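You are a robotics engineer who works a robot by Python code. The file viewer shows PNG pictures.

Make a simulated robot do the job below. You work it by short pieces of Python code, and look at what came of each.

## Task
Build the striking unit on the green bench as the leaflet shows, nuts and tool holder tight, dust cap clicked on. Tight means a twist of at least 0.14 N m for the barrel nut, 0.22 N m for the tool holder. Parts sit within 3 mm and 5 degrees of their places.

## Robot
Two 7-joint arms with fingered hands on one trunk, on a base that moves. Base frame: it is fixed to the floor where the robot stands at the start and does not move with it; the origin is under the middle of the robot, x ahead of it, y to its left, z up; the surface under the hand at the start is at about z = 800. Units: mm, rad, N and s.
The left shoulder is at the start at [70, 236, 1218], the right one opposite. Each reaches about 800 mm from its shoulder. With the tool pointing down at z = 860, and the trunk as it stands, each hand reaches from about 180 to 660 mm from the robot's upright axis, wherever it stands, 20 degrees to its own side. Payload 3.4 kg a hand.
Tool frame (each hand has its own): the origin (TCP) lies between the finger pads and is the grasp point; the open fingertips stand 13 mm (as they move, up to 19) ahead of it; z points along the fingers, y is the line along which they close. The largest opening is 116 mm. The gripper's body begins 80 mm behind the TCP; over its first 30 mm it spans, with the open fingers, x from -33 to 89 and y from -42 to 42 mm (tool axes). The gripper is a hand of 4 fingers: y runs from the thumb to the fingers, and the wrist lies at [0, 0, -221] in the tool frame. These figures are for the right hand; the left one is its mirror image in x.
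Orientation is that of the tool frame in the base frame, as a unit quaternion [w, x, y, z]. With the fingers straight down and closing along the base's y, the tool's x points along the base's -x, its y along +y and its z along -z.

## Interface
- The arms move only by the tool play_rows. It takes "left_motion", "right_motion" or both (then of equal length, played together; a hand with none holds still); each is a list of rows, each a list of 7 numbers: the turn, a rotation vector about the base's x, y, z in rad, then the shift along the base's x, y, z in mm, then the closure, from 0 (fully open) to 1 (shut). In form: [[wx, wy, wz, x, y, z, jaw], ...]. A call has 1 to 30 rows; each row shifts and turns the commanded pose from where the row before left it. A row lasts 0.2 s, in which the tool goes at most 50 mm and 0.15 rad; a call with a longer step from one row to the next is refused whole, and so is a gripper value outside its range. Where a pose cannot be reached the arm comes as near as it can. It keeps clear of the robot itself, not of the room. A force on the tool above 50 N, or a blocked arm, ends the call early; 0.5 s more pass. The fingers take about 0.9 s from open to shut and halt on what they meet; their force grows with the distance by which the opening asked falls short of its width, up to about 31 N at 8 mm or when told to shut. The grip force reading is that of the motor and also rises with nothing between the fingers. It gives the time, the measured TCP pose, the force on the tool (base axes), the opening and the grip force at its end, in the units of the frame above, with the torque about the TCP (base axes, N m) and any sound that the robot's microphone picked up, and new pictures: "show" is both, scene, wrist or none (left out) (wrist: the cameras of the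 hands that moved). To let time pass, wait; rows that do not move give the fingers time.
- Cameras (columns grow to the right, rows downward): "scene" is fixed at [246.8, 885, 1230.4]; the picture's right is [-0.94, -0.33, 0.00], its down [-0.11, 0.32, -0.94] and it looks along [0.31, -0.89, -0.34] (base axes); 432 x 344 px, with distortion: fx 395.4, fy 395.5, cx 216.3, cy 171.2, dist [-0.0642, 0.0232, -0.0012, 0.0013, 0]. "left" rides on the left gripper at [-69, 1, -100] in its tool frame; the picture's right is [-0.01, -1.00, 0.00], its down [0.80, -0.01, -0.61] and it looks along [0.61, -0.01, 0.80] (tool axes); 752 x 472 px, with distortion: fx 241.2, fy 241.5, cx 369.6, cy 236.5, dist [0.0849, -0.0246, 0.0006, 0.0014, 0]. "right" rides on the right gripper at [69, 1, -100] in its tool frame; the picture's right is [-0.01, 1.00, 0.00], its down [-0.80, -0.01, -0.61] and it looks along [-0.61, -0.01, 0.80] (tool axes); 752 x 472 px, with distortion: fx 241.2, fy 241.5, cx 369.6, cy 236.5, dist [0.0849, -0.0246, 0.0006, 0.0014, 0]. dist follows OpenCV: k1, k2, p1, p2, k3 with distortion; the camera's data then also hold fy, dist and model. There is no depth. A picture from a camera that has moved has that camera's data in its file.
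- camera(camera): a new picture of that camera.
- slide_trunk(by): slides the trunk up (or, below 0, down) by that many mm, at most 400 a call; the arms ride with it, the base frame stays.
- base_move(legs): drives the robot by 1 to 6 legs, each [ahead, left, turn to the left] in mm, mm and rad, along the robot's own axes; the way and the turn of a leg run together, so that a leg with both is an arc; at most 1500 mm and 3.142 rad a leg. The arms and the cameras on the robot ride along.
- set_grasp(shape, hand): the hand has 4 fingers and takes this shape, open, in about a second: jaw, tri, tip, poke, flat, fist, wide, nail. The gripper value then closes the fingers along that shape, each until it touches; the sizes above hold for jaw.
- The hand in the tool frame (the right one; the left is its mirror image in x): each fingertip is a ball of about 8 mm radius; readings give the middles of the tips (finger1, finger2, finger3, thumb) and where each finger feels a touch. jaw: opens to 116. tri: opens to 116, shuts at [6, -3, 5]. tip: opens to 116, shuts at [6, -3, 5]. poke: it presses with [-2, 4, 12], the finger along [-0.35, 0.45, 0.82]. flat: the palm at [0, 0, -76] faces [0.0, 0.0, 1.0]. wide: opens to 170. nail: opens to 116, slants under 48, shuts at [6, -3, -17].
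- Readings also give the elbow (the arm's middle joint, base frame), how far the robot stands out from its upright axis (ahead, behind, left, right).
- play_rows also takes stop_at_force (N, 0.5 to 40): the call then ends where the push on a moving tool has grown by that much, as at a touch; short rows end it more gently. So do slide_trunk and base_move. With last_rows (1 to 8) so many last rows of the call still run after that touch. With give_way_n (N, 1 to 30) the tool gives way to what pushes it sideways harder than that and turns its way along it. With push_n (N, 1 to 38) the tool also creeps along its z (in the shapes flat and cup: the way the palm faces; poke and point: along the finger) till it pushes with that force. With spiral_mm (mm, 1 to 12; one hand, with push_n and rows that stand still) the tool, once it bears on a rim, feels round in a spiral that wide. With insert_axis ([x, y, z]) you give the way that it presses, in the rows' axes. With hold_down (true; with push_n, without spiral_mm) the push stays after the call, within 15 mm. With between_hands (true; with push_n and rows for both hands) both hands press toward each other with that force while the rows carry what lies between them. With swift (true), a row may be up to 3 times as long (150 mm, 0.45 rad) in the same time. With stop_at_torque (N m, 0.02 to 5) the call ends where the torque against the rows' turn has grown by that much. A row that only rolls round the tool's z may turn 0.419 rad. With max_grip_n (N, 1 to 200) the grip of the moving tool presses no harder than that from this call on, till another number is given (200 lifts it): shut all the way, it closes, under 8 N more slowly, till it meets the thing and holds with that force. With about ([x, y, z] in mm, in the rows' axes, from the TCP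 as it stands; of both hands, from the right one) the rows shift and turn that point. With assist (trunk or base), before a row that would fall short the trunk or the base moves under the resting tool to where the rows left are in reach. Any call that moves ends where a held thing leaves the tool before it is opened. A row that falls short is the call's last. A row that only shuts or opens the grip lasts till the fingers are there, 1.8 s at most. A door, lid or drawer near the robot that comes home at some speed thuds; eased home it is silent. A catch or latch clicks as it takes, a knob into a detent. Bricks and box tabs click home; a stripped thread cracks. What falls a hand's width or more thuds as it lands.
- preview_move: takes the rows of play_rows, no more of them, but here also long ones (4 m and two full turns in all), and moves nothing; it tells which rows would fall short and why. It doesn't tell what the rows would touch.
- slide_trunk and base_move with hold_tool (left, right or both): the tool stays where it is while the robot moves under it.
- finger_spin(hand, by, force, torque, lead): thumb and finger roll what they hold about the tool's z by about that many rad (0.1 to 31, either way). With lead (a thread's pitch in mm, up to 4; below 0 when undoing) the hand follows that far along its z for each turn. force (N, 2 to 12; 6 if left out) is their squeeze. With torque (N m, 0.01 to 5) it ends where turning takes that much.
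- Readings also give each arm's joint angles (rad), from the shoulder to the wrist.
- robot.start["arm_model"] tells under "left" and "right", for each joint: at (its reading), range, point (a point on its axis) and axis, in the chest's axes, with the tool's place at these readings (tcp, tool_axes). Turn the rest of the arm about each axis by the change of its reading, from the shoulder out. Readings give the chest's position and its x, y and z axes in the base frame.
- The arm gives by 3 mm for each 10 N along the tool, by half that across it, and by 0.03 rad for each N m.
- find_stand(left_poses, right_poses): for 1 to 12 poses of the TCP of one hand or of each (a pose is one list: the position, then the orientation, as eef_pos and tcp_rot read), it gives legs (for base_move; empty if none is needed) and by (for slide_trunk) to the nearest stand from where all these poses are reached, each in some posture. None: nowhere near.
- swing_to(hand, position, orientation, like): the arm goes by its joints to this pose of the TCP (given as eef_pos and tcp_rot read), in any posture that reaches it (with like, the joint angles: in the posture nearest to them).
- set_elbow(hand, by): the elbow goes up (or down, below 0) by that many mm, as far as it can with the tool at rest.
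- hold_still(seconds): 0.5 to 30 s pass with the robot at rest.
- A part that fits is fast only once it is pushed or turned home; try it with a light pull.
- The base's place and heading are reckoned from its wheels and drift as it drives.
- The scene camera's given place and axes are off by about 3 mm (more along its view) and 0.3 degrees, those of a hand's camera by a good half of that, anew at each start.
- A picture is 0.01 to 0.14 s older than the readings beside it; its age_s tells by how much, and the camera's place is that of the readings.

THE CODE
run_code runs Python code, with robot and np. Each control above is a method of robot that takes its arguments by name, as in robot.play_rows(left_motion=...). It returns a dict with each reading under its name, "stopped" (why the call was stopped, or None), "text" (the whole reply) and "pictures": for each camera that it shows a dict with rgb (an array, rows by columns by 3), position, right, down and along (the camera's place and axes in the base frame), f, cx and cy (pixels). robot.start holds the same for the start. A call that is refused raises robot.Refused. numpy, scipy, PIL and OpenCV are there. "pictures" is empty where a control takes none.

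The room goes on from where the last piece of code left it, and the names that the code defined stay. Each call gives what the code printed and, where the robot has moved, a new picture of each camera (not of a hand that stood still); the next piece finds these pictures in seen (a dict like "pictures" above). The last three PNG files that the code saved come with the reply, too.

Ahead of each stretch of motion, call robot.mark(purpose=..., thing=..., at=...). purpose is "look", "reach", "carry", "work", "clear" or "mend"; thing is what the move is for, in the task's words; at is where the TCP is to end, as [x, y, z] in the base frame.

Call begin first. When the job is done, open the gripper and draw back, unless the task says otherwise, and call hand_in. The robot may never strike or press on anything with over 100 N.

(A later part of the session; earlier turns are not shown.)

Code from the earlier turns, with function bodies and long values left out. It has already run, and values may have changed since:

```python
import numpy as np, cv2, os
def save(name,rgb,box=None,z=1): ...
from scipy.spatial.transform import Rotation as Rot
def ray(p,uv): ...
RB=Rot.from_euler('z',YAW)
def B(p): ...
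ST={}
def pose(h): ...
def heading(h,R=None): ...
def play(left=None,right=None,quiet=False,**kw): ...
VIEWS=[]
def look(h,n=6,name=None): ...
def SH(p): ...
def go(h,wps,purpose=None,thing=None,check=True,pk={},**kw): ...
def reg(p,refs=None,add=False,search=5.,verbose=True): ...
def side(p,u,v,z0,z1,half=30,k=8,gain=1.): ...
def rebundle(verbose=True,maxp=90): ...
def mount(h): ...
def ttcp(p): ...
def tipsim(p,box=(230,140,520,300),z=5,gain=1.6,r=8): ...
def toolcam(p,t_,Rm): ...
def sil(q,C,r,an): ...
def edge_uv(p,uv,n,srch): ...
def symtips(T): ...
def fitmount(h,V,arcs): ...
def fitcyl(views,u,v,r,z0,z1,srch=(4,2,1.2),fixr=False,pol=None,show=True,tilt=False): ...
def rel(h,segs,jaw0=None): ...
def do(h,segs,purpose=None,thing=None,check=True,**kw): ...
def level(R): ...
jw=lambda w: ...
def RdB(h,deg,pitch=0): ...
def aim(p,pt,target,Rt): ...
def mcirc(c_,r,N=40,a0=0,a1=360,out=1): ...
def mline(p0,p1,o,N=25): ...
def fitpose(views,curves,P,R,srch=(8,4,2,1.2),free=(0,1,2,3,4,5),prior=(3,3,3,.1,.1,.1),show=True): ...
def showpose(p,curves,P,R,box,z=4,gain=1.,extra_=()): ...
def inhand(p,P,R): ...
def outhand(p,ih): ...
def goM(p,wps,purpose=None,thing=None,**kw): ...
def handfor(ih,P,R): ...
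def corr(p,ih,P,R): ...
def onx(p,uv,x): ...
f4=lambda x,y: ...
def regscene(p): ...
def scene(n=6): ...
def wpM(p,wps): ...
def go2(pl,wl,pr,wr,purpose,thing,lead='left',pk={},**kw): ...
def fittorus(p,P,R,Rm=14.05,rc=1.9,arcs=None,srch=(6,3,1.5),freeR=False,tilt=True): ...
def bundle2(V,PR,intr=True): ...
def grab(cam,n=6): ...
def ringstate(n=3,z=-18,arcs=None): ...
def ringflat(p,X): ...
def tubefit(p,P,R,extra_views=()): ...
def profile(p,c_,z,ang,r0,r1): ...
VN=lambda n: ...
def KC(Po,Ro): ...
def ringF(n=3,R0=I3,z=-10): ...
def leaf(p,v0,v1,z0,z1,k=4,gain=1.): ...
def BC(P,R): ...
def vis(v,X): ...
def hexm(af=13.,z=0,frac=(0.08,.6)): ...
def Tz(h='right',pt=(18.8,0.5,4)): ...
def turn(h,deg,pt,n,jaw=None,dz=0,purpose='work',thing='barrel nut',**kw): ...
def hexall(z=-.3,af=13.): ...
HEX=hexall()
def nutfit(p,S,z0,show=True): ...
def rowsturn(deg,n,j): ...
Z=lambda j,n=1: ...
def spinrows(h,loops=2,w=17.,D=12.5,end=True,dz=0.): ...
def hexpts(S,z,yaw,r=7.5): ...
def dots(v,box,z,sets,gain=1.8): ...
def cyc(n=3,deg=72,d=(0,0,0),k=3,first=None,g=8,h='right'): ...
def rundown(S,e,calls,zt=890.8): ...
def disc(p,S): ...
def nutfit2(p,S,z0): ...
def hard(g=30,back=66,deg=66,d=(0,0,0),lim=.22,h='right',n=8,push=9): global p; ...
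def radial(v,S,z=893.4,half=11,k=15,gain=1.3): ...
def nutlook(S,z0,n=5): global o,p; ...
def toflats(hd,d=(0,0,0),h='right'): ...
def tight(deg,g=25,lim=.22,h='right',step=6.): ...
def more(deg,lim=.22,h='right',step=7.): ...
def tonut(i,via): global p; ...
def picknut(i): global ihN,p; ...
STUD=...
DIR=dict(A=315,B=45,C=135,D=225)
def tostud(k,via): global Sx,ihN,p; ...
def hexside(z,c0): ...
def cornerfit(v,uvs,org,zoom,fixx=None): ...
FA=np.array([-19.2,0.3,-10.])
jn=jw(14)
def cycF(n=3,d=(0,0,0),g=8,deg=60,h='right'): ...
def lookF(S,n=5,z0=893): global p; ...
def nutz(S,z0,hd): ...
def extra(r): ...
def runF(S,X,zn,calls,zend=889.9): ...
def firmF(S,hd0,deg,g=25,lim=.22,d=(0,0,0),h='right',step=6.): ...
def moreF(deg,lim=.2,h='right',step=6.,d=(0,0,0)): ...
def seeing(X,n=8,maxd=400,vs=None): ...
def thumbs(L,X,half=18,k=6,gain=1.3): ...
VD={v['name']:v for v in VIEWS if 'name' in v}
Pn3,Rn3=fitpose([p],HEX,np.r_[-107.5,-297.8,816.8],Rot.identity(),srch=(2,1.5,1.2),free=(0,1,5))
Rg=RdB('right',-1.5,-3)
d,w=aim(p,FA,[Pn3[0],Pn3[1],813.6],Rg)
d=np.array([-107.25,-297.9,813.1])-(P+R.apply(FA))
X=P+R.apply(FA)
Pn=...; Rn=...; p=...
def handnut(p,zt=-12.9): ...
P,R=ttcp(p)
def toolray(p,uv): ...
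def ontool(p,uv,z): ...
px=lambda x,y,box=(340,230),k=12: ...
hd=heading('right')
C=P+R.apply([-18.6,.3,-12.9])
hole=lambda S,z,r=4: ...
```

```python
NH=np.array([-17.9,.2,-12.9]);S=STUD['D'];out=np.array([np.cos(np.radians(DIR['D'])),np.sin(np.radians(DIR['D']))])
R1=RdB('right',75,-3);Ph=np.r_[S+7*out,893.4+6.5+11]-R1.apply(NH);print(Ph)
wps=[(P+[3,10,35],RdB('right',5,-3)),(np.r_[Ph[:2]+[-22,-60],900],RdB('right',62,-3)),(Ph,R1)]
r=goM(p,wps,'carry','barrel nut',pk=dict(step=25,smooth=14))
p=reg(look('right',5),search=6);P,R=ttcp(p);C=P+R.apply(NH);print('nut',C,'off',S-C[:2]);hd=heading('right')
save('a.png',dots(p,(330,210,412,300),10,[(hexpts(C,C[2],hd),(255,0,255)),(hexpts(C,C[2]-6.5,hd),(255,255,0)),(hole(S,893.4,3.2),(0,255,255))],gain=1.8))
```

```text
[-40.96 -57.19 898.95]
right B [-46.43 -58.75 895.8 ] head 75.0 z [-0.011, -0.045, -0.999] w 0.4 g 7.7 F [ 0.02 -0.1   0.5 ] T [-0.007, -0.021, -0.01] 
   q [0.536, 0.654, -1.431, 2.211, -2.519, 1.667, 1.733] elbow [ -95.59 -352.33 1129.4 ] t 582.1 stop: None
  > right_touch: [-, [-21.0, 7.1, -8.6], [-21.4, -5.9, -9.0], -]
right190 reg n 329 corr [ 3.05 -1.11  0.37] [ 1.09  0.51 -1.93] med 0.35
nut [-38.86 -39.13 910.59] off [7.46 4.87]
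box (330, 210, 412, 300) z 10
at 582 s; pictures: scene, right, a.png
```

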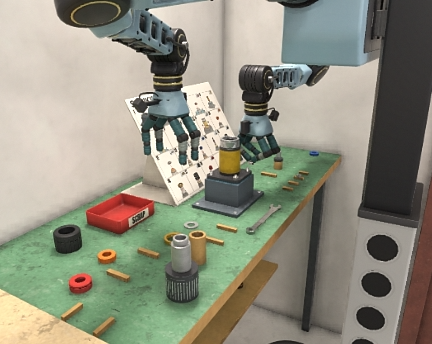

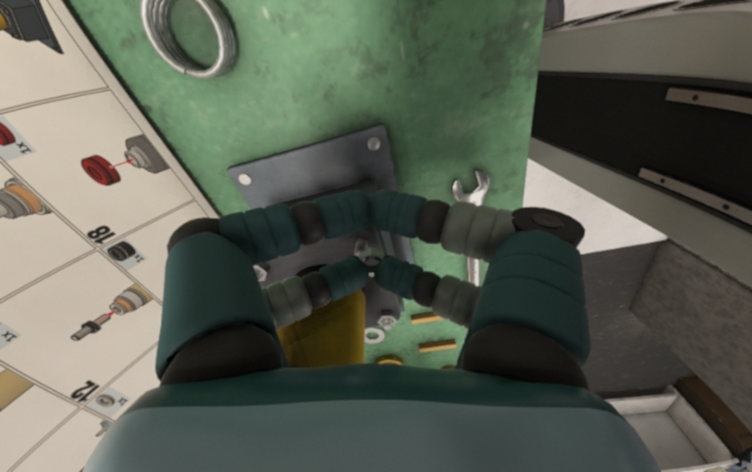

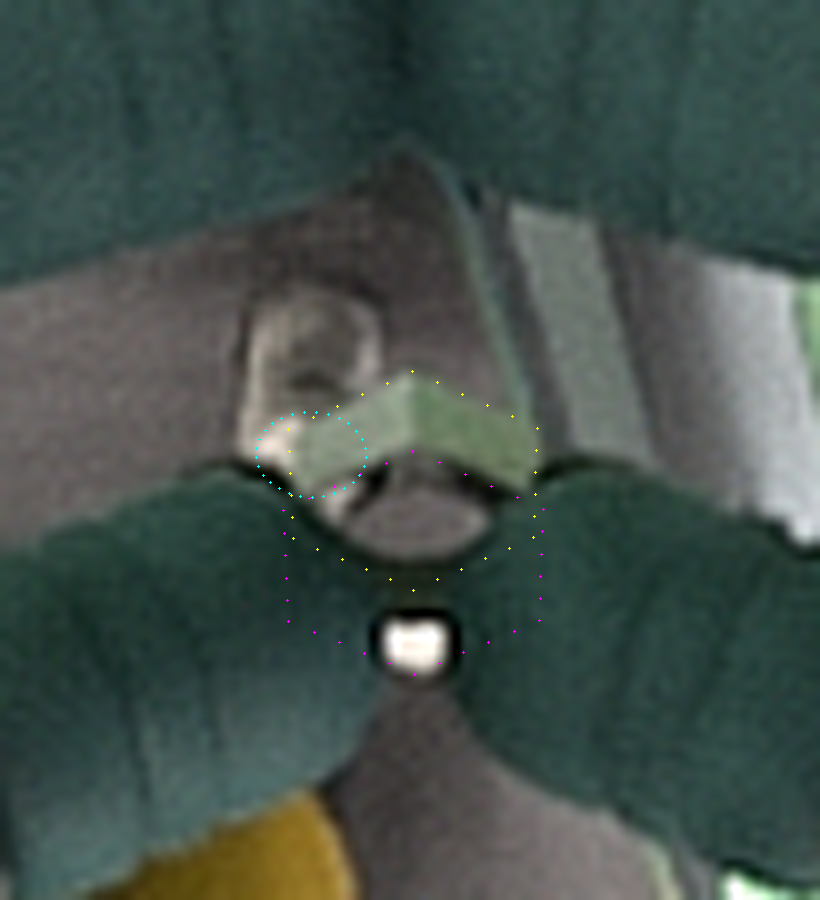

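```python
print(ST['right_fingertips'])
def zoom(v,box,k,gam=.6):
    a=np.clip(v['rgb'][box[1]:box[3],box[0]:box[2]].astype(np.float32)/255,0,1)**gam
    return np.clip(cv2.resize(a,None,fx=k,fy=k,interpolation=cv2.INTER_CUBIC)*255*1.2,0,255).astype(np.uint8)
save('a.png',np.hstack([zoom(VIEWS[189],(345,235,397,285),11),zoom(p,(345,235,397,285),11)]))
```

```text
[[19.0, 5.7, -18.5], [-19.0, 8.7, -17.5], [-19.1, -9.5, -16.8], [19.0, -4.8, -18.8]]
at 582 s; pictures: a.png
```

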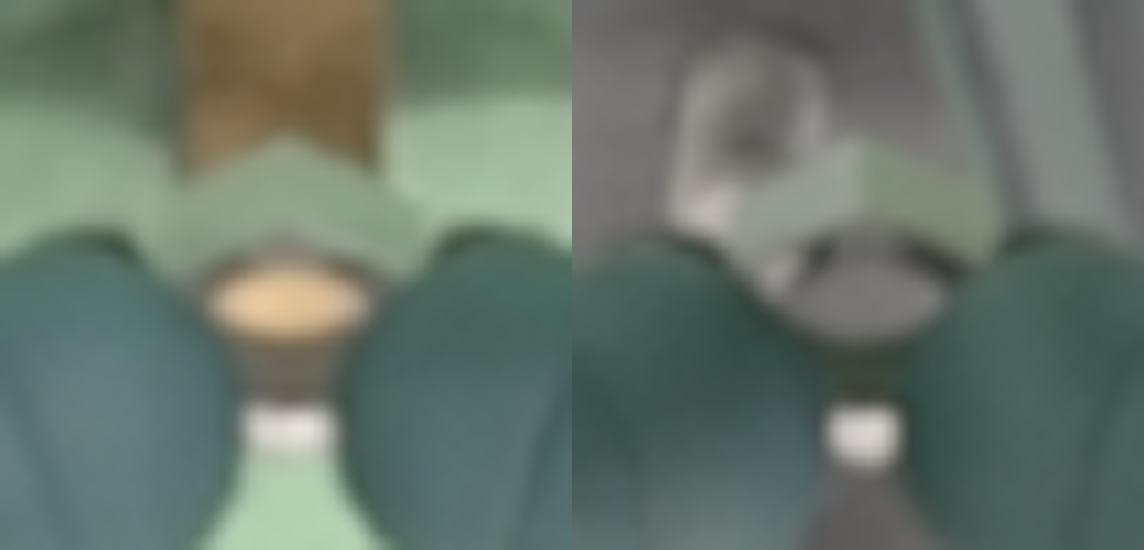

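```python
NH=np.array([-18.1,.2,-12.9])
def overstud(S,z=901.6,n=4):
    global p
    P,R=ttcp(p);C=P+R.apply(NH);d=np.r_[S,z]-C
    r=do('right',[(d,None,None,n),((0,0,0),None,None,1)],'carry','barrel nut')
    p=reg(look('right',5),search=4,verbose=False);P,R=ttcp(p);C=P+R.apply(NH);print('nut',C,'off',S-C[:2]);hd=heading('right')
    save('a.png',dots(p,(340,225,402,290),12,[(hexpts(C,C[2],hd),(255,0,255)),(hexpts(C,C[2]-6.5,hd),(255,255,0)),(hole(S,893.4,3.2),(0,255,255)),(hole(S,883,4),(0,255,255))],gain=1.8));return C
C=overstud(S)
```

```text
right B [-38.63 -54.35 888.  ] head 75.0 z [-0.011, -0.045, -0.999] w 0.4 g 7.9 F [-1.25 -1.01  0.1 ] T [0.017, 0.023, 0.01] 
   q [0.539, 0.632, -1.431, 2.159, -2.52, 1.644, 1.714] elbow [ -90.75 -344.05 1122.9 ] t 583.3 stop: None
  > right_touch: [-, [-20.5, 7.6, -8.8], [-20.8, -6.6, -9.2], -]
nut [-31.49 -34.96 901.35] off [0.09 0.7 ]
box (340, 225, 402, 290) z 12
at 583 s; pictures: scene, right, a.png
```

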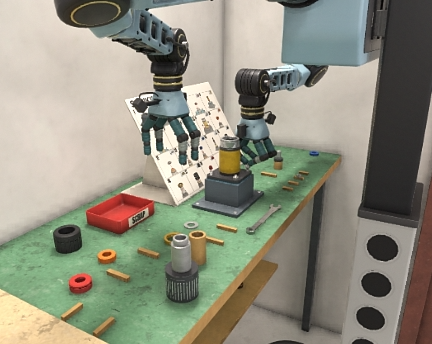

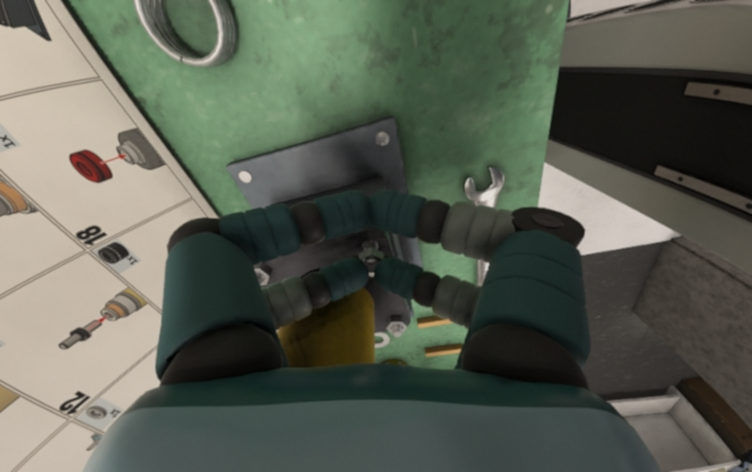

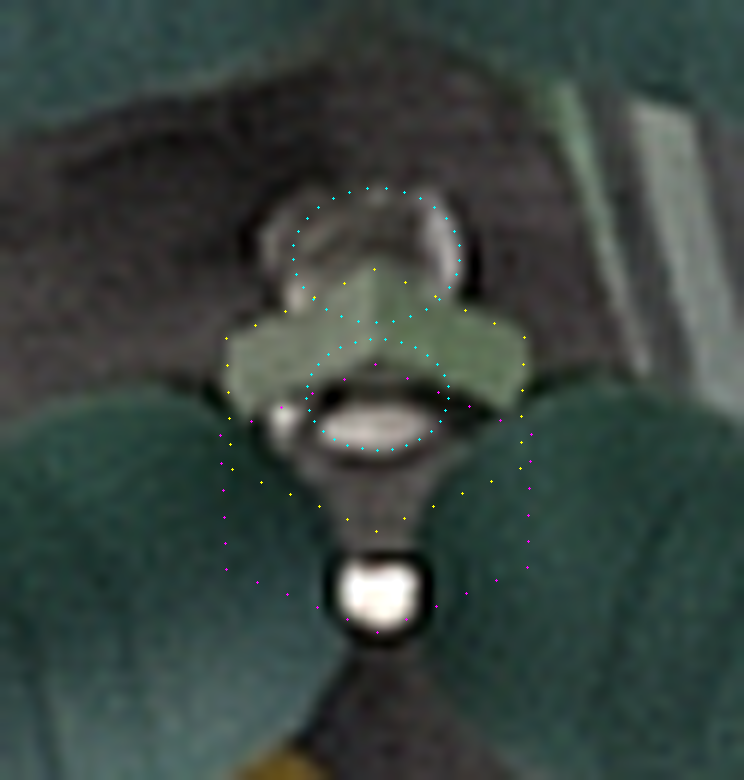

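```python
rows=rel('right',[((*(S-C[:2]),-.8),None,None,1)])+Z(1.,9)
robot.mark(purpose='carry',thing='barrel nut',at=(pose('right')[0]+[0,0,-7]).tolist())
r=play(right=rows,push_n=3)
X=lookF(S,z0=894);P,R=ttcp(p);C=P+R.apply(NH);print('nut (by hand)',C);print(nutz(S,C[2],heading('right')))
```

```text
right B [-37.69 -52.68 881.6 ] head 75.0 z [-0.011, -0.045, -0.999] w 0.1 g 7.2 F [0.46 0.28 1.1 ] T [0.023, -0.017, 0.06] 
   q [0.534, 0.623, -1.438, 2.14, -2.529, 1.63, 1.712] elbow [ -90.24 -344.68 1125.9 ] t 585.6 stop: None
nails at [-30.85 -32.13 892.6 ] off [-0.56 -2.13] [[19.0, 5.7, -18.5], [-18.3, 5.8, -18.7], [-18.8, -5.5, -19.1], [19.0, -4.8, -18.8]]
box (340, 230, 402, 290) z 12
nut (by hand) [-31.   -33.09 895.54]
nut top 893.5 lag -5 (edge 18)
(np.float64(893.5443028642862), np.float64(-5.0))
at 586 s; pictures: scene, right, a.png
```

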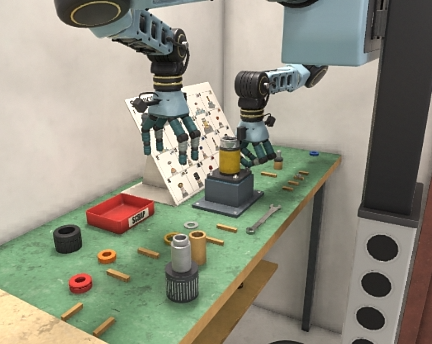

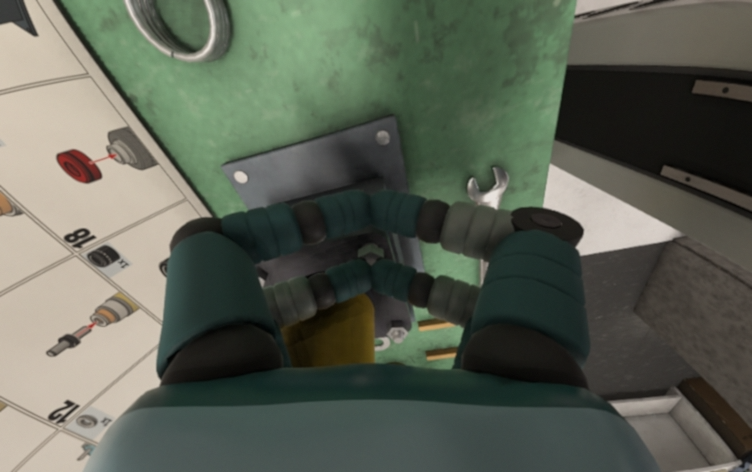

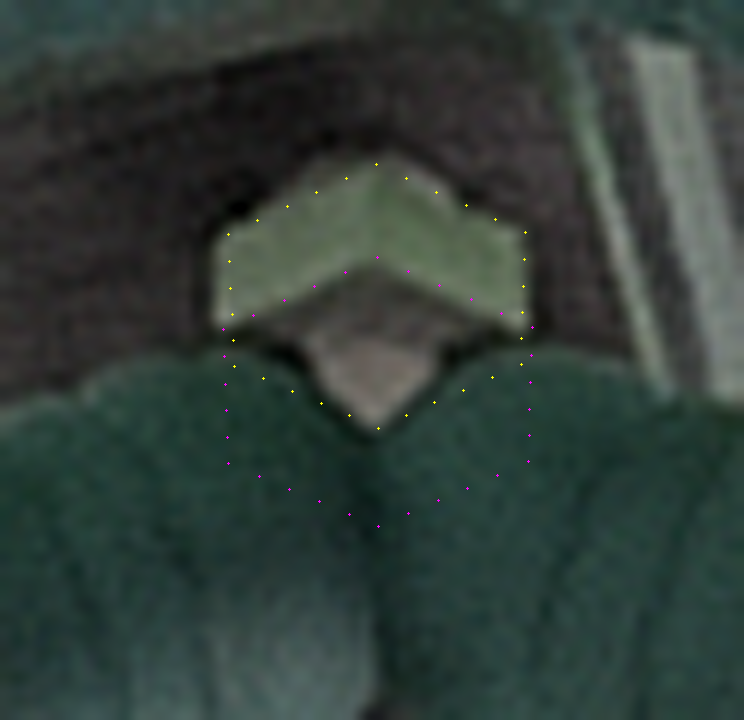

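```python
def firststroke(S,X,zn=894.):
    d=np.r_[S,zn-3.5]-X;rows=Z(jn,2)+rel('right',[(d,None,jn,2)],jn)+Z(jn,2)
    robot.mark(purpose='work',thing='barrel nut',at=pose('right')[0].tolist());play(right=rows,max_grip_n=8)
    X=lookF(S,z0=zn);return X
X=firststroke(S,X)
if np.abs(X-np.r_[S,890.5]).max()<1.3:
    ab=pose('right')[1].apply(FA).tolist();play(right=Z(1.)+rowsturn(-60,3,1.)+Z(1.),about=ab,swift=True,max_grip_n=8)
    X=lookF(S,z0=893.8);print(nutz(S,893.8,heading('right')))
```

```text
right B [-37.67 -55.92 879.7 ] head 75.0 z [-0.011, -0.045, -0.999] w 14.3 g 0.0 F [ 0.64  0.41 -0.3 ] T [-0.02, -0.003, 0.01] 
   q [0.531, 0.634, -1.44, 2.138, -2.534, 1.62, 1.707] elbow [ -90.66 -346.47 1126.3 ] t 587.6 stop: None
nails at [-31.24 -34.9  889.71] off [-0.17  0.63] [[19.2, 14.9, -17.1], [-18.8, 15.7, -17.2], [-18.9, -15.4, -18.0], [19.2, -15.7, -17.4]]
box (340, 230, 402, 290) z 12
right B [-54.32 -41.28 881.1 ] head 14.8 z [-0.045, -0.011, -0.999] w 0.5 g 7.7 F [-0.3  -0.05  3.6 ] T [0.013, -0.079, 0.03] 
   q [0.265, 0.557, -1.208, 2.142, -2.66, 1.714, 2.606] elbow [-141.21 -330.11 1091.7 ] t 589.7 stop: None
  > right_touch: [-, [-21.8, 7.7, -10.0], [-17.2, -6.5, -9.3], -]
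nails at [-30.79 -34.84 891.42] off [-0.61  0.57] [[18.2, 5.7, -19.5], [-18.6, 10.5, -17.2], [-19.3, -9.0, -18.5], [18.6, -6.0, -19.4]]
box (340, 230, 402, 290) z 12
nut top 892.6 lag 19 (edge 27)
(np.float64(892.6000000000001), np.float64(19.0))
at 590 s; pictures: scene, right, a.png
```

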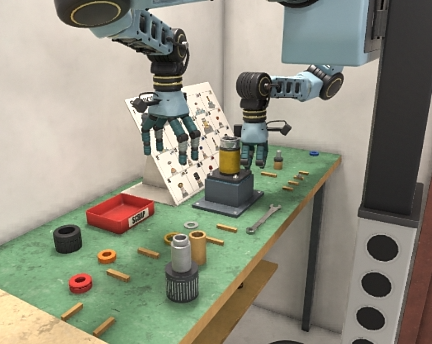

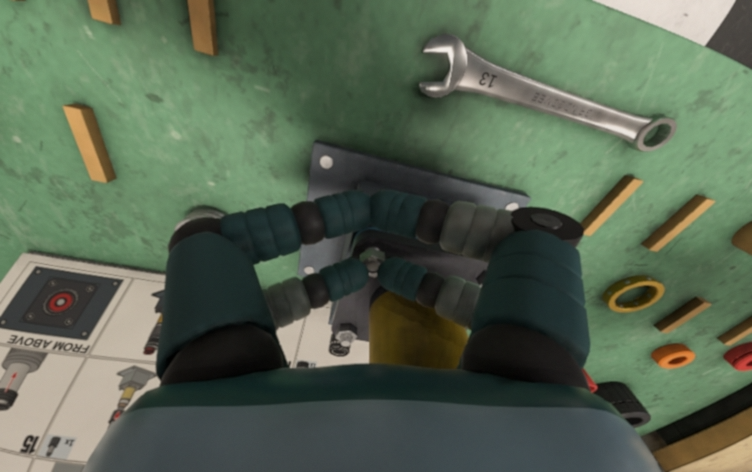

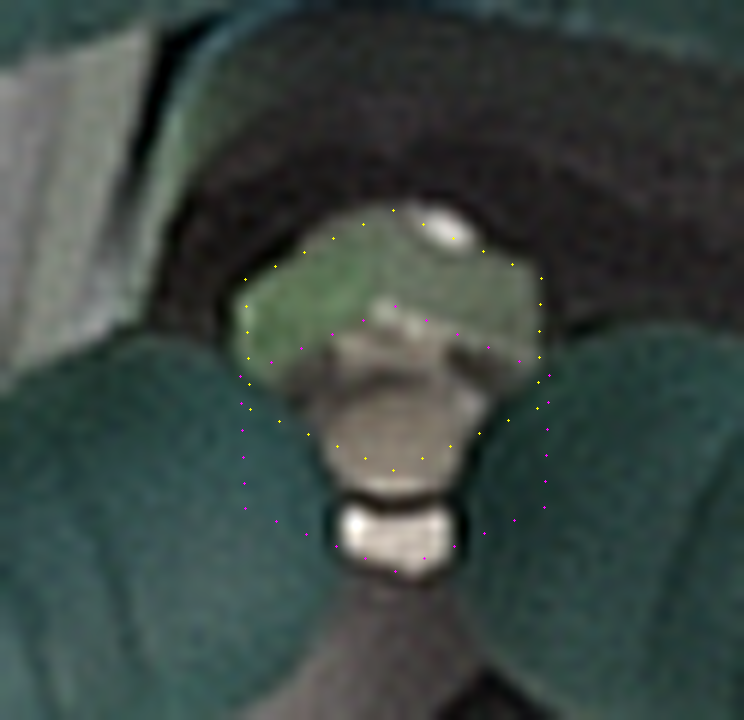

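```python
X,zn=runF(S,X,893.7,4)
print(X,zn)
```

```text
right B [-53.09 -40.07 879.6 ] head 15.1 z [-0.042, -0.013, -0.999] w 1.7 g 8.1 F [-0.34  1.46  3.2 ] T [0.011, -0.069, 0.03] 
   q [0.276, 0.559, -1.22, 2.135, -2.655, 1.705, 2.609] elbow [-139.35 -329.1  1093.3 ] t 599.7 stop: None
  > right_touch: [-, [-20.6, 7.4, -11.3], [-17.7, -6.5, -11.3], -]
Tz 0.001
nails at [-30.59 -34.28 889.89] off [-0.81  0.01] [[18.2, 5.7, -19.5], [-18.6, 10.5, -17.2], [-18.3, -9.6, -18.6], [18.6, -6.0, -19.4]]
box (340, 230, 402, 290) z 12
nut top 892.5 lag 25 (edge 24)
right B [-54.05 -39.82 879.8 ] head 15.4 z [-0.045, -0.012, -0.999] w 1.2 g 7.9 F [0.21 1.86 3.9 ] T [-0.007, -0.082, 0.02] 
   q [0.274, 0.559, -1.222, 2.136, -2.658, 1.703, 2.608] elbow [-140.85 -324.79 1096.  ] t 609.2 stop: None
  > right_touch: [-, [-21.8, 7.2, -9.7], [-17.8, -7.8, -10.8], -]
Tz -0.014
nails at [-31.65 -33.86 889.59] off [ 0.25 -0.41] [[18.2, 5.7, -19.5], [-19.2, 9.9, -18.0], [-19.0, -11.0, -17.8], [18.6, -6.0, -19.4]]
box (340, 230, 402, 290) z 12
nut top 892.6 lag 14 (edge 26)
right B [-55.11 -42.02 879.2 ] head 15.0 z [-0.042, -0.013, -0.999] w 1.1 g 8.7 F [-1.03  1.96  3.5 ] T [0.004, -0.09, 0.05] 
   q [0.271, 0.562, -1.22, 2.14, -2.658, 1.703, 2.608] elbow [-141.36 -330.44 1093.8 ] t 619.2 stop: None
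  > right_touch: [-, [-21.4, 6.9, -10.5], [-18.2, -6.0, -9.6], -]
Tz 0.007
nails at [-32.15 -34.84 889.65] off [0.75 0.57] [[18.2, 5.7, -19.5], [-19.2, 9.9, -18.0], [-18.2, -9.5, -18.2], [18.6, -6.0, -19.4]]
box (340, 230, 402, 290) z 12
nut top 892.2 lag 7 (edge 24)
right B [-53.23 -40.5  877.6 ] head 14.8 z [-0.048, -0.016, -0.999] w 1.8 g 5.1 F [-0.55  0.92  3.5 ] T [0.034, -0.086, 0.04] 
   q [0.276, 0.553, -1.222, 2.126, -2.655, 1.705, 2.611] elbow [-140.9  -327.02 1090.  ] t 629.6 stop: None
  > right_touch: [-, [-20.4, 7.3, -11.2], [-20.1, -6.2, -11.6], -]
Tz 0.020
nails at [-31.05 -34.2  888.02] off [-0.35 -0.07] [[18.6, 6.1, -18.4], [-19.1, 10.8, -17.5], [-18.9, -10.4, -18.7], [19.1, -6.1, -18.0]]
box (340, 230, 402, 290) z 12
nut top 891.7 lag 25 (edge 19)
[-31.05 -34.2  888.02] 891.7000000000008
at 630 s; pictures: scene, right, a.png
```

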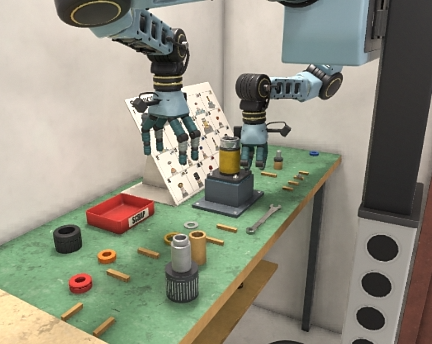

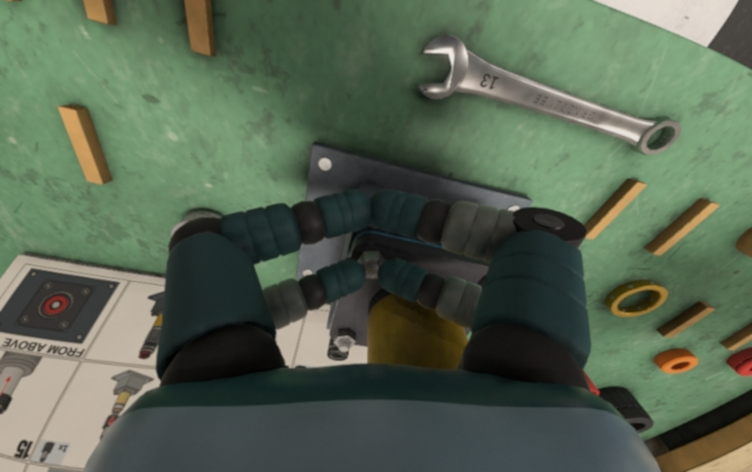

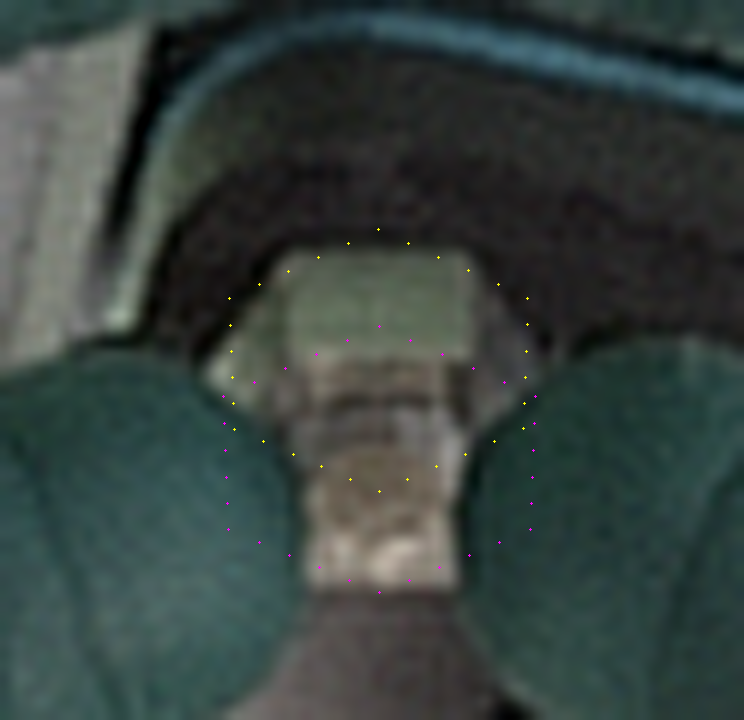

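```python
X,zn=runF(S,X,zn,4)
print(X,zn)
```

```text
right B [-53.77 -40.28 877.8 ] head 15.1 z [-0.047, -0.012, -0.999] w 0.0 g 8.8 F [-2.14  2.59  3.6 ] T [0.014, -0.089, 0.06] 
   q [0.286, 0.56, -1.232, 2.129, -2.648, 1.696, 2.615] elbow [-137.29 -331.2  1096.2 ] t 639.5 stop: None
  > right_touch: [-, [-22.4, 7.7, -9.5], [-18.0, -6.8, -11.0], -]
Tz -0.001
nails at [-31.66 -33.92 888.25] off [ 0.25 -0.35] [[18.6, 6.1, -18.4], [-18.8, 9.9, -17.3], [-18.9, -10.4, -18.7], [18.9, -5.6, -17.6]]
box (340, 230, 402, 290) z 12
nut top 891.3 lag 11 (edge 21)
right B [-53.36 -40.92 877.4 ] head 15.1 z [-0.043, -0.011, -0.999] w 0.6 g 8.6 F [-1.17  2.24  4.4 ] T [0.011, -0.069, 0.05] 
   q [0.274, 0.564, -1.223, 2.133, -2.66, 1.695, 2.608] elbow [-141.73 -328.78 1093.4 ] t 650.0 stop: None
  > right_touch: [-, [-21.5, 7.2, -9.4], [-19.4, -7.4, -10.3], -]
Tz 0.001
nails at [-31.24 -34.65 887.96] off [-0.16  0.39] [[19.2, 5.4, -18.0], [-19.1, 10.8, -17.4], [-19.0, -9.0, -17.6], [19.3, -6.7, -17.7]]
box (340, 230, 402, 290) z 12
nut top 890.7 lag 24 (edge 16)
right B [-53.18 -40.19 876.6 ] head 14.9 z [-0.043, -0.009, -0.999] w 0.6 g 8.2 F [-0.3   2.48  4.4 ] T [0.013, -0.079, 0.08] 
   q [0.274, 0.562, -1.225, 2.133, -2.662, 1.695, 2.613] elbow [-141.73 -328.78 1093.4 ] t 660.4 stop: None
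  > right_touch: [-, [-22.4, 7.4, -10.8], [-18.9, -8.3, -10.5], -]
Tz 0.031
nails at [-31.59 -33.9  887.38] off [ 0.19 -0.36] [[18.8, 6.1, -19.2], [-18.9, 10.3, -18.4], [-18.9, -11.0, -18.7], [19.2, -5.5, -18.9]]
box (340, 230, 402, 290) z 12
nut top 890.3 lag 17 (edge 19)
right B [-52.52 -40.48 876.1 ] head 14.9 z [-0.039, -0.01, -0.999] w 0.7 g 8.5 F [0.1  0.62 3.6 ] T [-0.024, -0.105, 0.02] 
   q [0.278, 0.562, -1.229, 2.131, -2.66, 1.695, 2.616] elbow [-136.55 -329.46 1093.1 ] t 670.3 stop: None
  > right_touch: [-, [-21.4, 7.2, -11.1], [-16.8, -6.2, -10.9], -]
Tz 0.009
nails at [-30.74 -34.72 886.72] off [-0.66  0.46] [[18.8, 6.1, -19.2], [-19.0, 11.5, -18.1], [-19.1, -8.5, -17.4], [19.2, -5.5, -18.9]]
box (340, 230, 402, 290) z 12
nut top 890.0 lag 7 (edge 17)
[-30.74 -34.72 886.72] 889.9000000000017
at 670 s; pictures: scene, a.png
```

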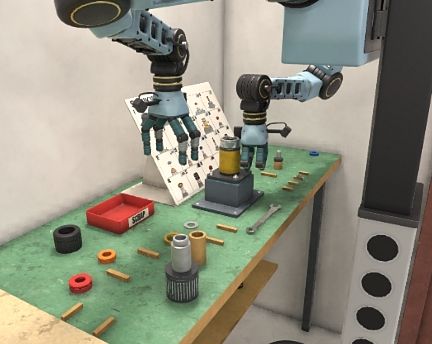

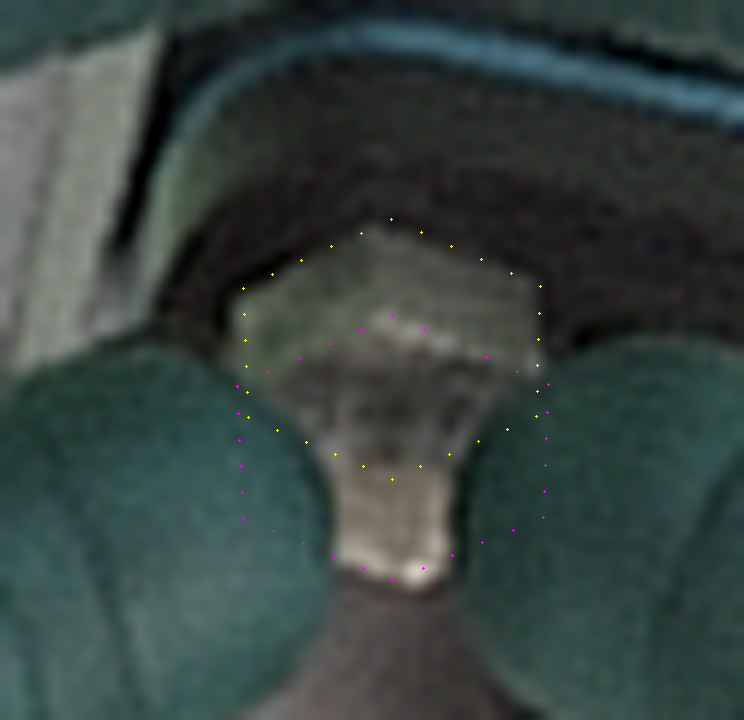

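```python
r=cycF(3,d=(*np.clip(.6*(S-X[:2]),-1,1),-.3));X=lookF(S,z0=889.5);z2,lag=nutz(S,889.5,heading('right'))
for i in range(4):
    hd=heading('right');hd0=hd+lag+60
    while hd0>45+34: hd0-=60
    if hd0<45: hd0=45+30
    t=firmF(S,hd0,hd0-15,g=25,lim=.2,d=(*np.clip(.6*(S-X[:2]),-1,1),float(np.clip(886.2-X[2],-.6,.6))))
    X=lookF(S,z0=889.2);z2,lag=nutz(S,889.2,heading('right'))
    if t is None or t>.09 or ST['stopped'] or lag>14: break
```

```text
right B [-54.06 -39.11 876.9 ] head 14.8 z [-0.046, -0.014, -0.999] w 0.0 g 7.9 F [-1.05  3.98  5.  ] T [0.013, -0.079, 0.14] 
   q [0.279, 0.559, -1.227, 2.129, -2.655, 1.698, 2.615] elbow [-139.7  -326.93 1093.2 ] t 680.4 stop: None
  > right_touch: [-, [-20.6, 6.4, -9.9], [-18.7, -8.2, -10.0], -]
Tz 0.059
nails at [-31.7  -33.71 886.64] off [ 0.3  -0.55] [[19.0, 6.3, -17.4], [-19.2, 9.7, -17.3], [-19.0, -10.7, -18.3], [18.6, -5.8, -17.8]]
box (340, 230, 402, 290) z 12
nut top 889.3 lag 22 (edge 14)
right B [-54.28 -40.87 875.3 ] head 15.2 z [-0.041, -0.009, -0.999] w 0.3 g 25.1 F [0.39 1.38 3.5 ] T [0.024, -0.087, 0.04] 
   q [0.281, 0.565, -1.234, 2.131, -2.656, 1.688, 2.613] elbow [-141.2 -328.9 1090.8] t 687.5 stop: None
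  > right_touch: [-, [-22.3, 6.9, -10.2], [-18.7, -6.4, -11.1], -]
Tz 0.016
nails at [-31.58 -34.42 885.97] off [0.18 0.15] [[19.8, 5.3, -19.3], [-18.9, 10.7, -17.8], [-18.9, -10.8, -17.4], [19.0, -5.0, -20.0]]
box (340, 230, 402, 290) z 12
nut top 889.1 lag 22 (edge 14)
at 688 s; pictures: scene, a.png
```

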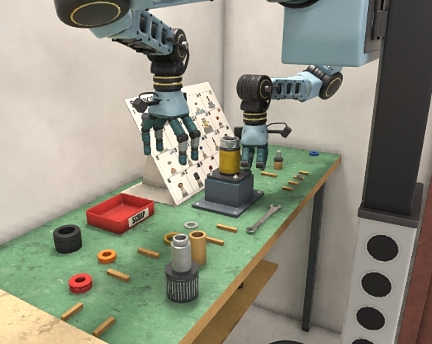

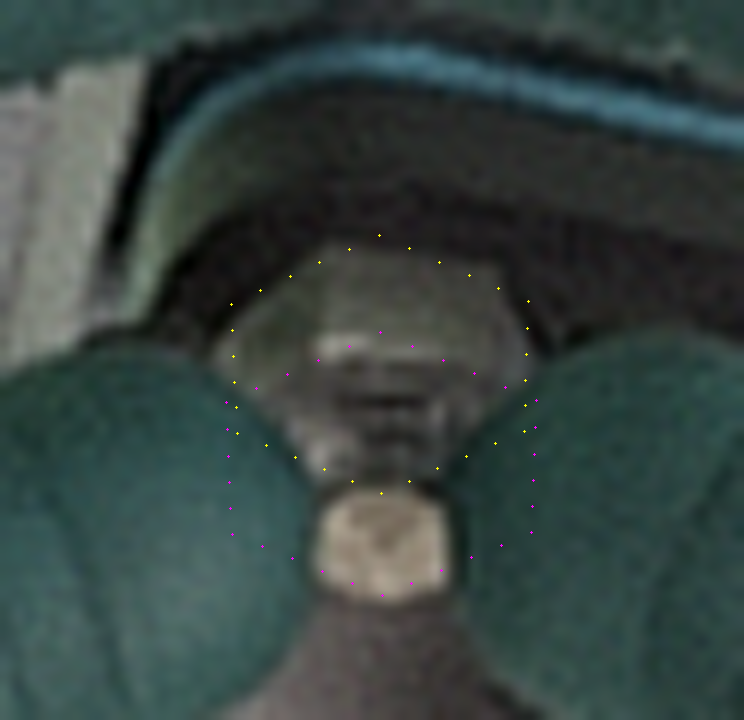

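```python
def sq(S,X,lag,mid,deg=None,g=31,lim=.3):
    hd=heading('right');hd0=mid+34-((mid+34-(hd+lag))%60)
    deg=deg or min(hd0-(mid-32),35)
    print('grip at %.0f turn %.0f'%(hd0,deg))
    t=firmF(S,hd0,deg,g=g,lim=lim,d=(*np.clip(.6*(S-X[:2]),-1,1),float(np.clip(886.2-X[2],-.6,.6))))
    X=lookF(S,z0=889.);z2,lag=nutz(S,889.,heading('right'));return t,X,lag
t,X,lag=sq(S,X,lag,45)
if t is not None and t<.1 and not ST['stopped']: t,X,lag=sq(S,X,lag,45)
```

```text
grip at 37 turn 24
right B [-55.32 -41.95 876.4 ] head 12.9 z [-0.04, -0.012, -0.999] w 0.0 g 22.0 F [-1.97 -0.32  3.4 ] T [0.023, -0.077, 0.02] 
   q [0.267, 0.557, -1.22, 2.131, -2.669, 1.698, 2.642] elbow [-141.62 -325.72 1091.7 ] t 693.2 stop: None
  > right_touch: [-, [-18.9, 6.8, -10.1], [-17.8, -5.6, -10.0], -]
Tz 0.017
nails at [-31.76 -35.03 886.27] off [0.36 0.76] [[18.6, 5.2, -18.9], [-18.2, 9.8, -18.2], [-18.4, -8.8, -18.2], [19.0, -5.4, -19.2]]
box (340, 230, 402, 290) z 12
nut top 889.2 lag 4 (edge 10)
grip at 77 turn 35
right B [-48.55 -48.15 874.6 ] head 41.8 z [-0.034, -0.032, -0.999] w 0.2 g 27.1 F [-2.41  0.52  2.4 ] T [0.067, -0.101, 0.04] 
   q [0.38, 0.6, -1.318, 2.131, -2.602, 1.663, 2.204] elbow [-123.18 -340.78 1106.  ] t 700.1 stop: None
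  > right_touch: [-, [-20.8, 7.4, -9.4], [-19.7, -6.0, -9.9], -]
Tz 0.000
nails at [-31.39 -34.26 885.91] off [-0.01 -0.01] [[18.4, 3.4, -20.3], [-18.5, 9.4, -18.3], [-18.7, -9.6, -17.5], [19.5, -2.8, -20.0]]
box (340, 230, 402, 290) z 12
nut top 888.8 lag 3 (edge 17)
at 700 s; pictures: scene, right, a.png
```

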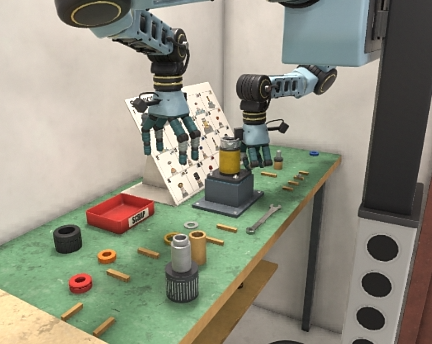

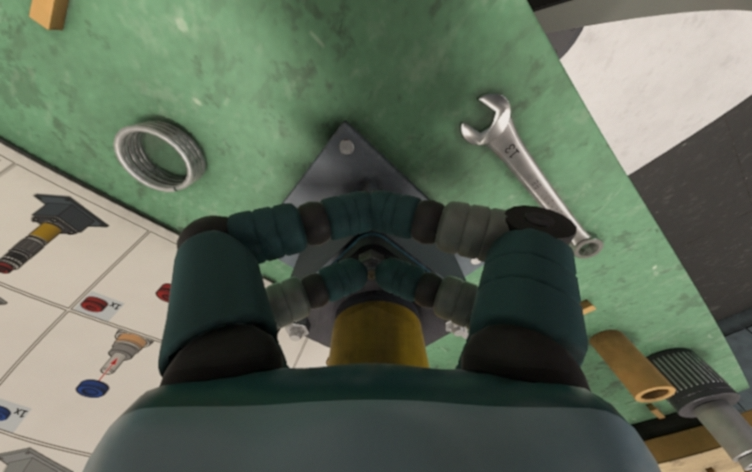

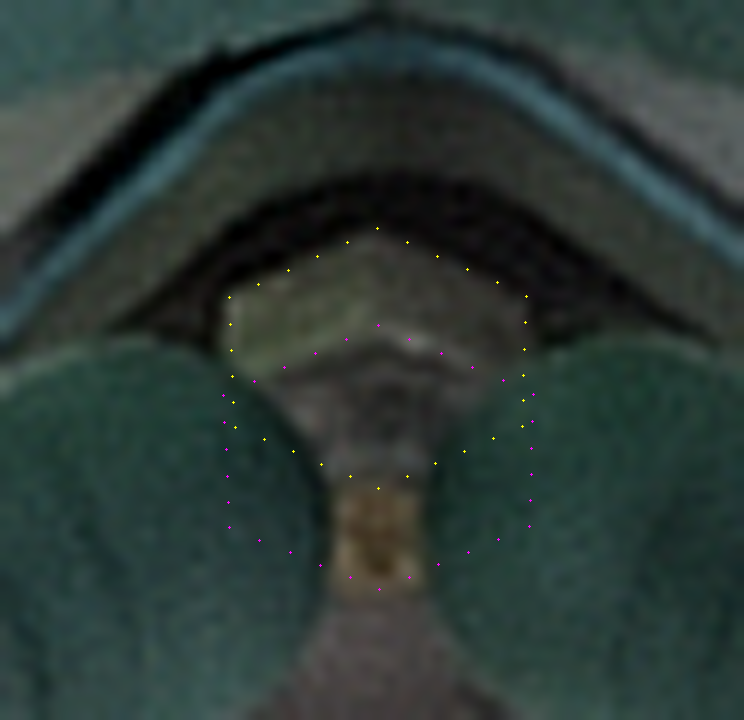

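```python
def tighten(S,X,lag,mid,t=0.,goal=.21,maxn=8):
    for i in range(maxn):
        room=heading('right')-(mid-33);room=(room+180)%360-180
        if t is not None and t>=goal: break
        if room>6 and lag<15:
            robot.mark(purpose='work',thing='barrel nut',at=pose('right')[0].tolist())
            t=moreF(min(room,30 if t<.05 else 10),lim=.3);X=lookF(S,z0=889.);z2,lag=nutz(S,889.,heading('right'))
        else:
            hd=heading('right');hd0=mid+34-((mid+34-(hd+lag))%60);room=hd0-(mid-33)
            t,X,lag=sq(S,X,lag,mid,deg=min(room,35 if t<.05 else 16))
        if t is None or np.abs(ST['right_wrist_force']).max()>14: break
    return t,X,lag
t,X,lag=tighten(S,X,lag,45,t,maxn=4)
```

```text
right B [-53.67 -39.66 874.2 ] head 12.1 z [-0.044, -0.014, -0.999] w 0.2 g 30.7 F [-0.04 -1.02  3.8 ] T [0.054, -0.082, 0.04] 
   q [0.267, 0.55, -1.216, 2.124, -2.663, 1.705, 2.653] elbow [-141.57 -326.63 1089.  ] t 702.1 stop: None
  > right_touch: [-, [-21.3, 6.5, -10.0], [-17.9, -6.2, -9.9], -]
Tz 0.059
nails at [-31.37 -34.1  885.8 ] off [-0.03 -0.16] [[18.8, 3.3, -19.5], [-19.6, 9.4, -17.6], [-18.7, -9.6, -17.5], [19.5, -2.8, -20.0]]
box (340, 230, 402, 290) z 12
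nut top 888.8 lag 4 (edge 12)
grip at 76 turn 16
right B [-43.37 -51.97 875.5 ] head 60.1 z [-0.018, -0.037, -0.999] w 0.0 g 26.1 F [-0.38 -0.16  3.9 ] T [0.043, -0.013, 0.14] 
   q [0.463, 0.621, -1.391, 2.135, -2.569, 1.634, 1.936] elbow [-103.46 -343.07 1114.2 ] t 708.4 stop: None
  > right_touch: [-, [-21.9, 5.7, -10.0], [-16.6, -6.6, -10.3], -]
Tz 0.135
nails at [-31.73 -33.64 886.15] off [ 0.33 -0.63] [[18.5, 4.8, -19.2], [-19.6, 8.4, -18.0], [-18.9, -9.9, -18.3], [19.1, -5.0, -19.4]]
box (340, 230, 402, 290) z 12
nut top 888.8 lag 2 (edge 18)
right B [-47.61 -51.44 875.4 ] head 50.3 z [-0.023, -0.032, -0.999] w 0.0 g 31.2 F [-1.16  1.53  2.3 ] T [0.016, -0.038, 0.16] 
   q [0.417, 0.614, -1.353, 2.136, -2.588, 1.646, 2.084] elbow [-111.65 -341.95 1108.6 ] t 709.7 stop: None
  > right_touch: [-, [-22.5, 6.0, -9.6], [-15.8, -6.9, -10.1], -]
Tz 0.123
nails at [-31.59 -33.62 886.04] off [ 0.19 -0.65] [[19.8, 3.6, -20.4], [-19.6, 8.4, -18.0], [-18.9, -9.9, -18.3], [18.7, -2.6, -21.1]]
box (340, 230, 402, 290) z 12
nut top 888.7 lag 3 (edge 19)
right B [-50.99 -48.75 875.8 ] head 40.3 z [-0.032, -0.03, -0.999] w 0.0 g 31.2 F [-4.91  0.93  3.5 ] T [0.093, -0.076, 0.1] 
   q [0.375, 0.597, -1.314, 2.133, -2.608, 1.669, 2.232] elbow [-120.51 -338.52 1104.1 ] t 711.0 stop: None
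  > right_touch: [-, [-18.7, 5.4, -9.3], [-21.0, -4.6, -12.5], -]
Tz 0.023
nails at [-32.22 -34.23 885.99] off [ 0.82 -0.03] [[19.0, 3.2, -19.8], [-18.0, 6.4, -17.8], [-18.9, -7.2, -20.3], [18.7, -2.6, -21.1]]
box (340, 230, 402, 290) z 12
nut top 888.7 lag 7 (edge 19)
at 711 s; pictures: scene, a.png
```

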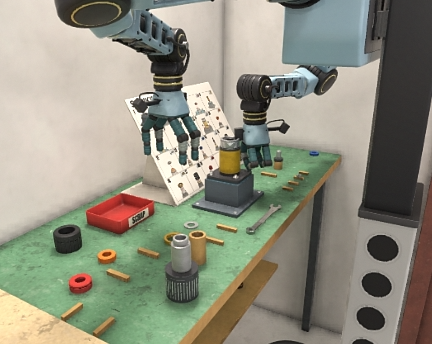

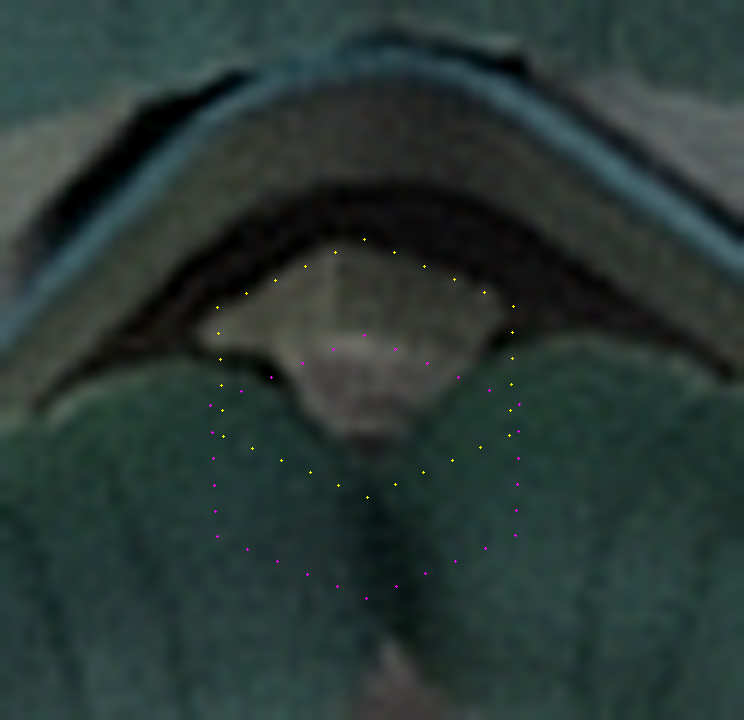

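```python
def regrip(S,X,yaw,zn=885.7,g=31,dn=1.2):
    h='right';ab=pose(h)[1].apply(FA).tolist();dg=(yaw-heading(h)+180)%360-180;n=1 if abs(dg)<8 else 3
    rows=Z(jn)+rowsturn(dg,n,jn)+Z(jn,2);rows[1][3:6]=[float(x) for x in RB.apply([*(S-X[:2]),0])]
    robot.mark(purpose='work',thing='barrel nut',at=pose(h)[0].tolist());play(right=rows,about=ab,swift=True,quiet=True)
    X=lookF(S,z0=888.8);z2,lag=nutz(S,888.8,heading(h));F=RB.inv().apply(ST[h+'_wrist_force']);print('F',F)
    return X,lag
def bite(S,X,deg,zn=885.7,g=31,dn=1.2,lim=.33):
    h='right';d=np.r_[S,zn]-X;ab=pose(h)[1].apply(FA).tolist();n=int(np.ceil(deg/6))
    rows=(rel(h,[(d,None,jn,1)])+Z(jn) if np.abs(d).max()>.35 else [])+Z(1.,3)+[[0,0,0,0,0,-dn,1.]]+rowsturn(-deg,n,1.)+Z(1.,4)
    play(right=rows,about=ab,max_grip_n=g,stop_at_torque=lim);t=Tz(h,FA);print('Tz %.3f'%t)
    X=lookF(S,z0=888.8);z2,lag=nutz(S,888.8,heading(h));return t,X,lag
X,lag=regrip(S,X,51)
```

```text
nails at [-30.14 -33.79 885.4 ] off [-1.27 -0.47] [[19.1, 13.6, -16.9], [-19.0, 14.9, -16.8], [-19.3, -14.8, -17.5], [19.0, -14.3, -16.2]]
box (340, 230, 402, 290) z 12
nut top 889.0 lag -3 (edge 15)
F [-0.56 -0.29  0.1 ]
at 714 s; pictures: scene, right, a.png
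```

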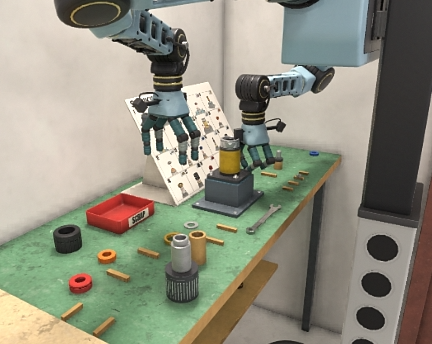

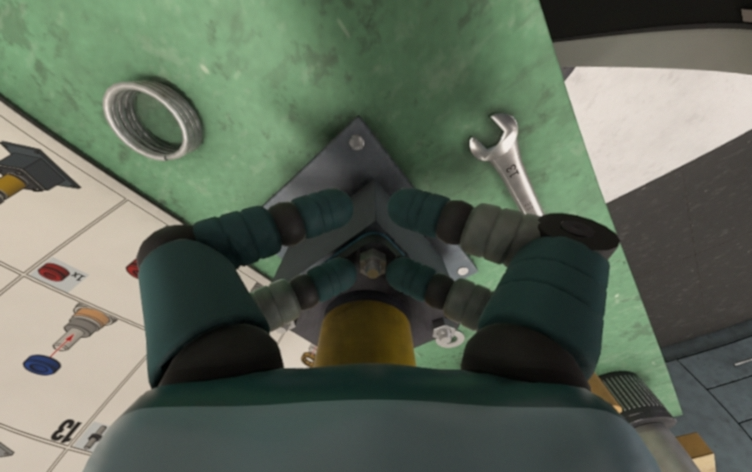

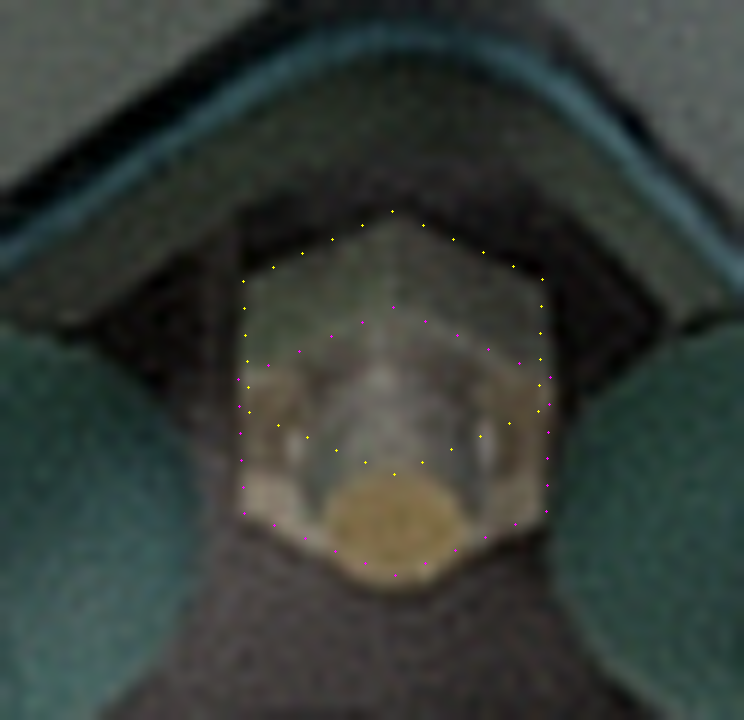

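```python
t,X,lag=bite(S,X,14,zn=885.4)
```

```text
right B [-49.71 -47.22 876.3 ] head 37.3 z [-0.029, -0.03, -0.999] w 0.0 g 30.7 F [-0.2  -0.03  8.5 ] T [0.106, -0.155, 0.24] 
   q [0.36, 0.592, -1.299, 2.136, -2.62, 1.677, 2.276] elbow [-121.33 -335.31 1100.4 ] t 718.4 stop: None
  > right_touch: [-, [-22.9, 7.5, -8.7], [-18.0, -7.0, -9.2], -]
Tz 0.238
nails at [-31.26 -34.44 886.94] off [-0.14  0.18] [[19.5, 3.4, -20.0], [-19.3, 10.0, -17.6], [-18.6, -9.2, -17.1], [19.6, -4.0, -20.6]]
box (340, 230, 402, 290) z 12
nut top 888.8 lag 9 (edge 20)
at 718 s; pictures: scene, right, a.png
```

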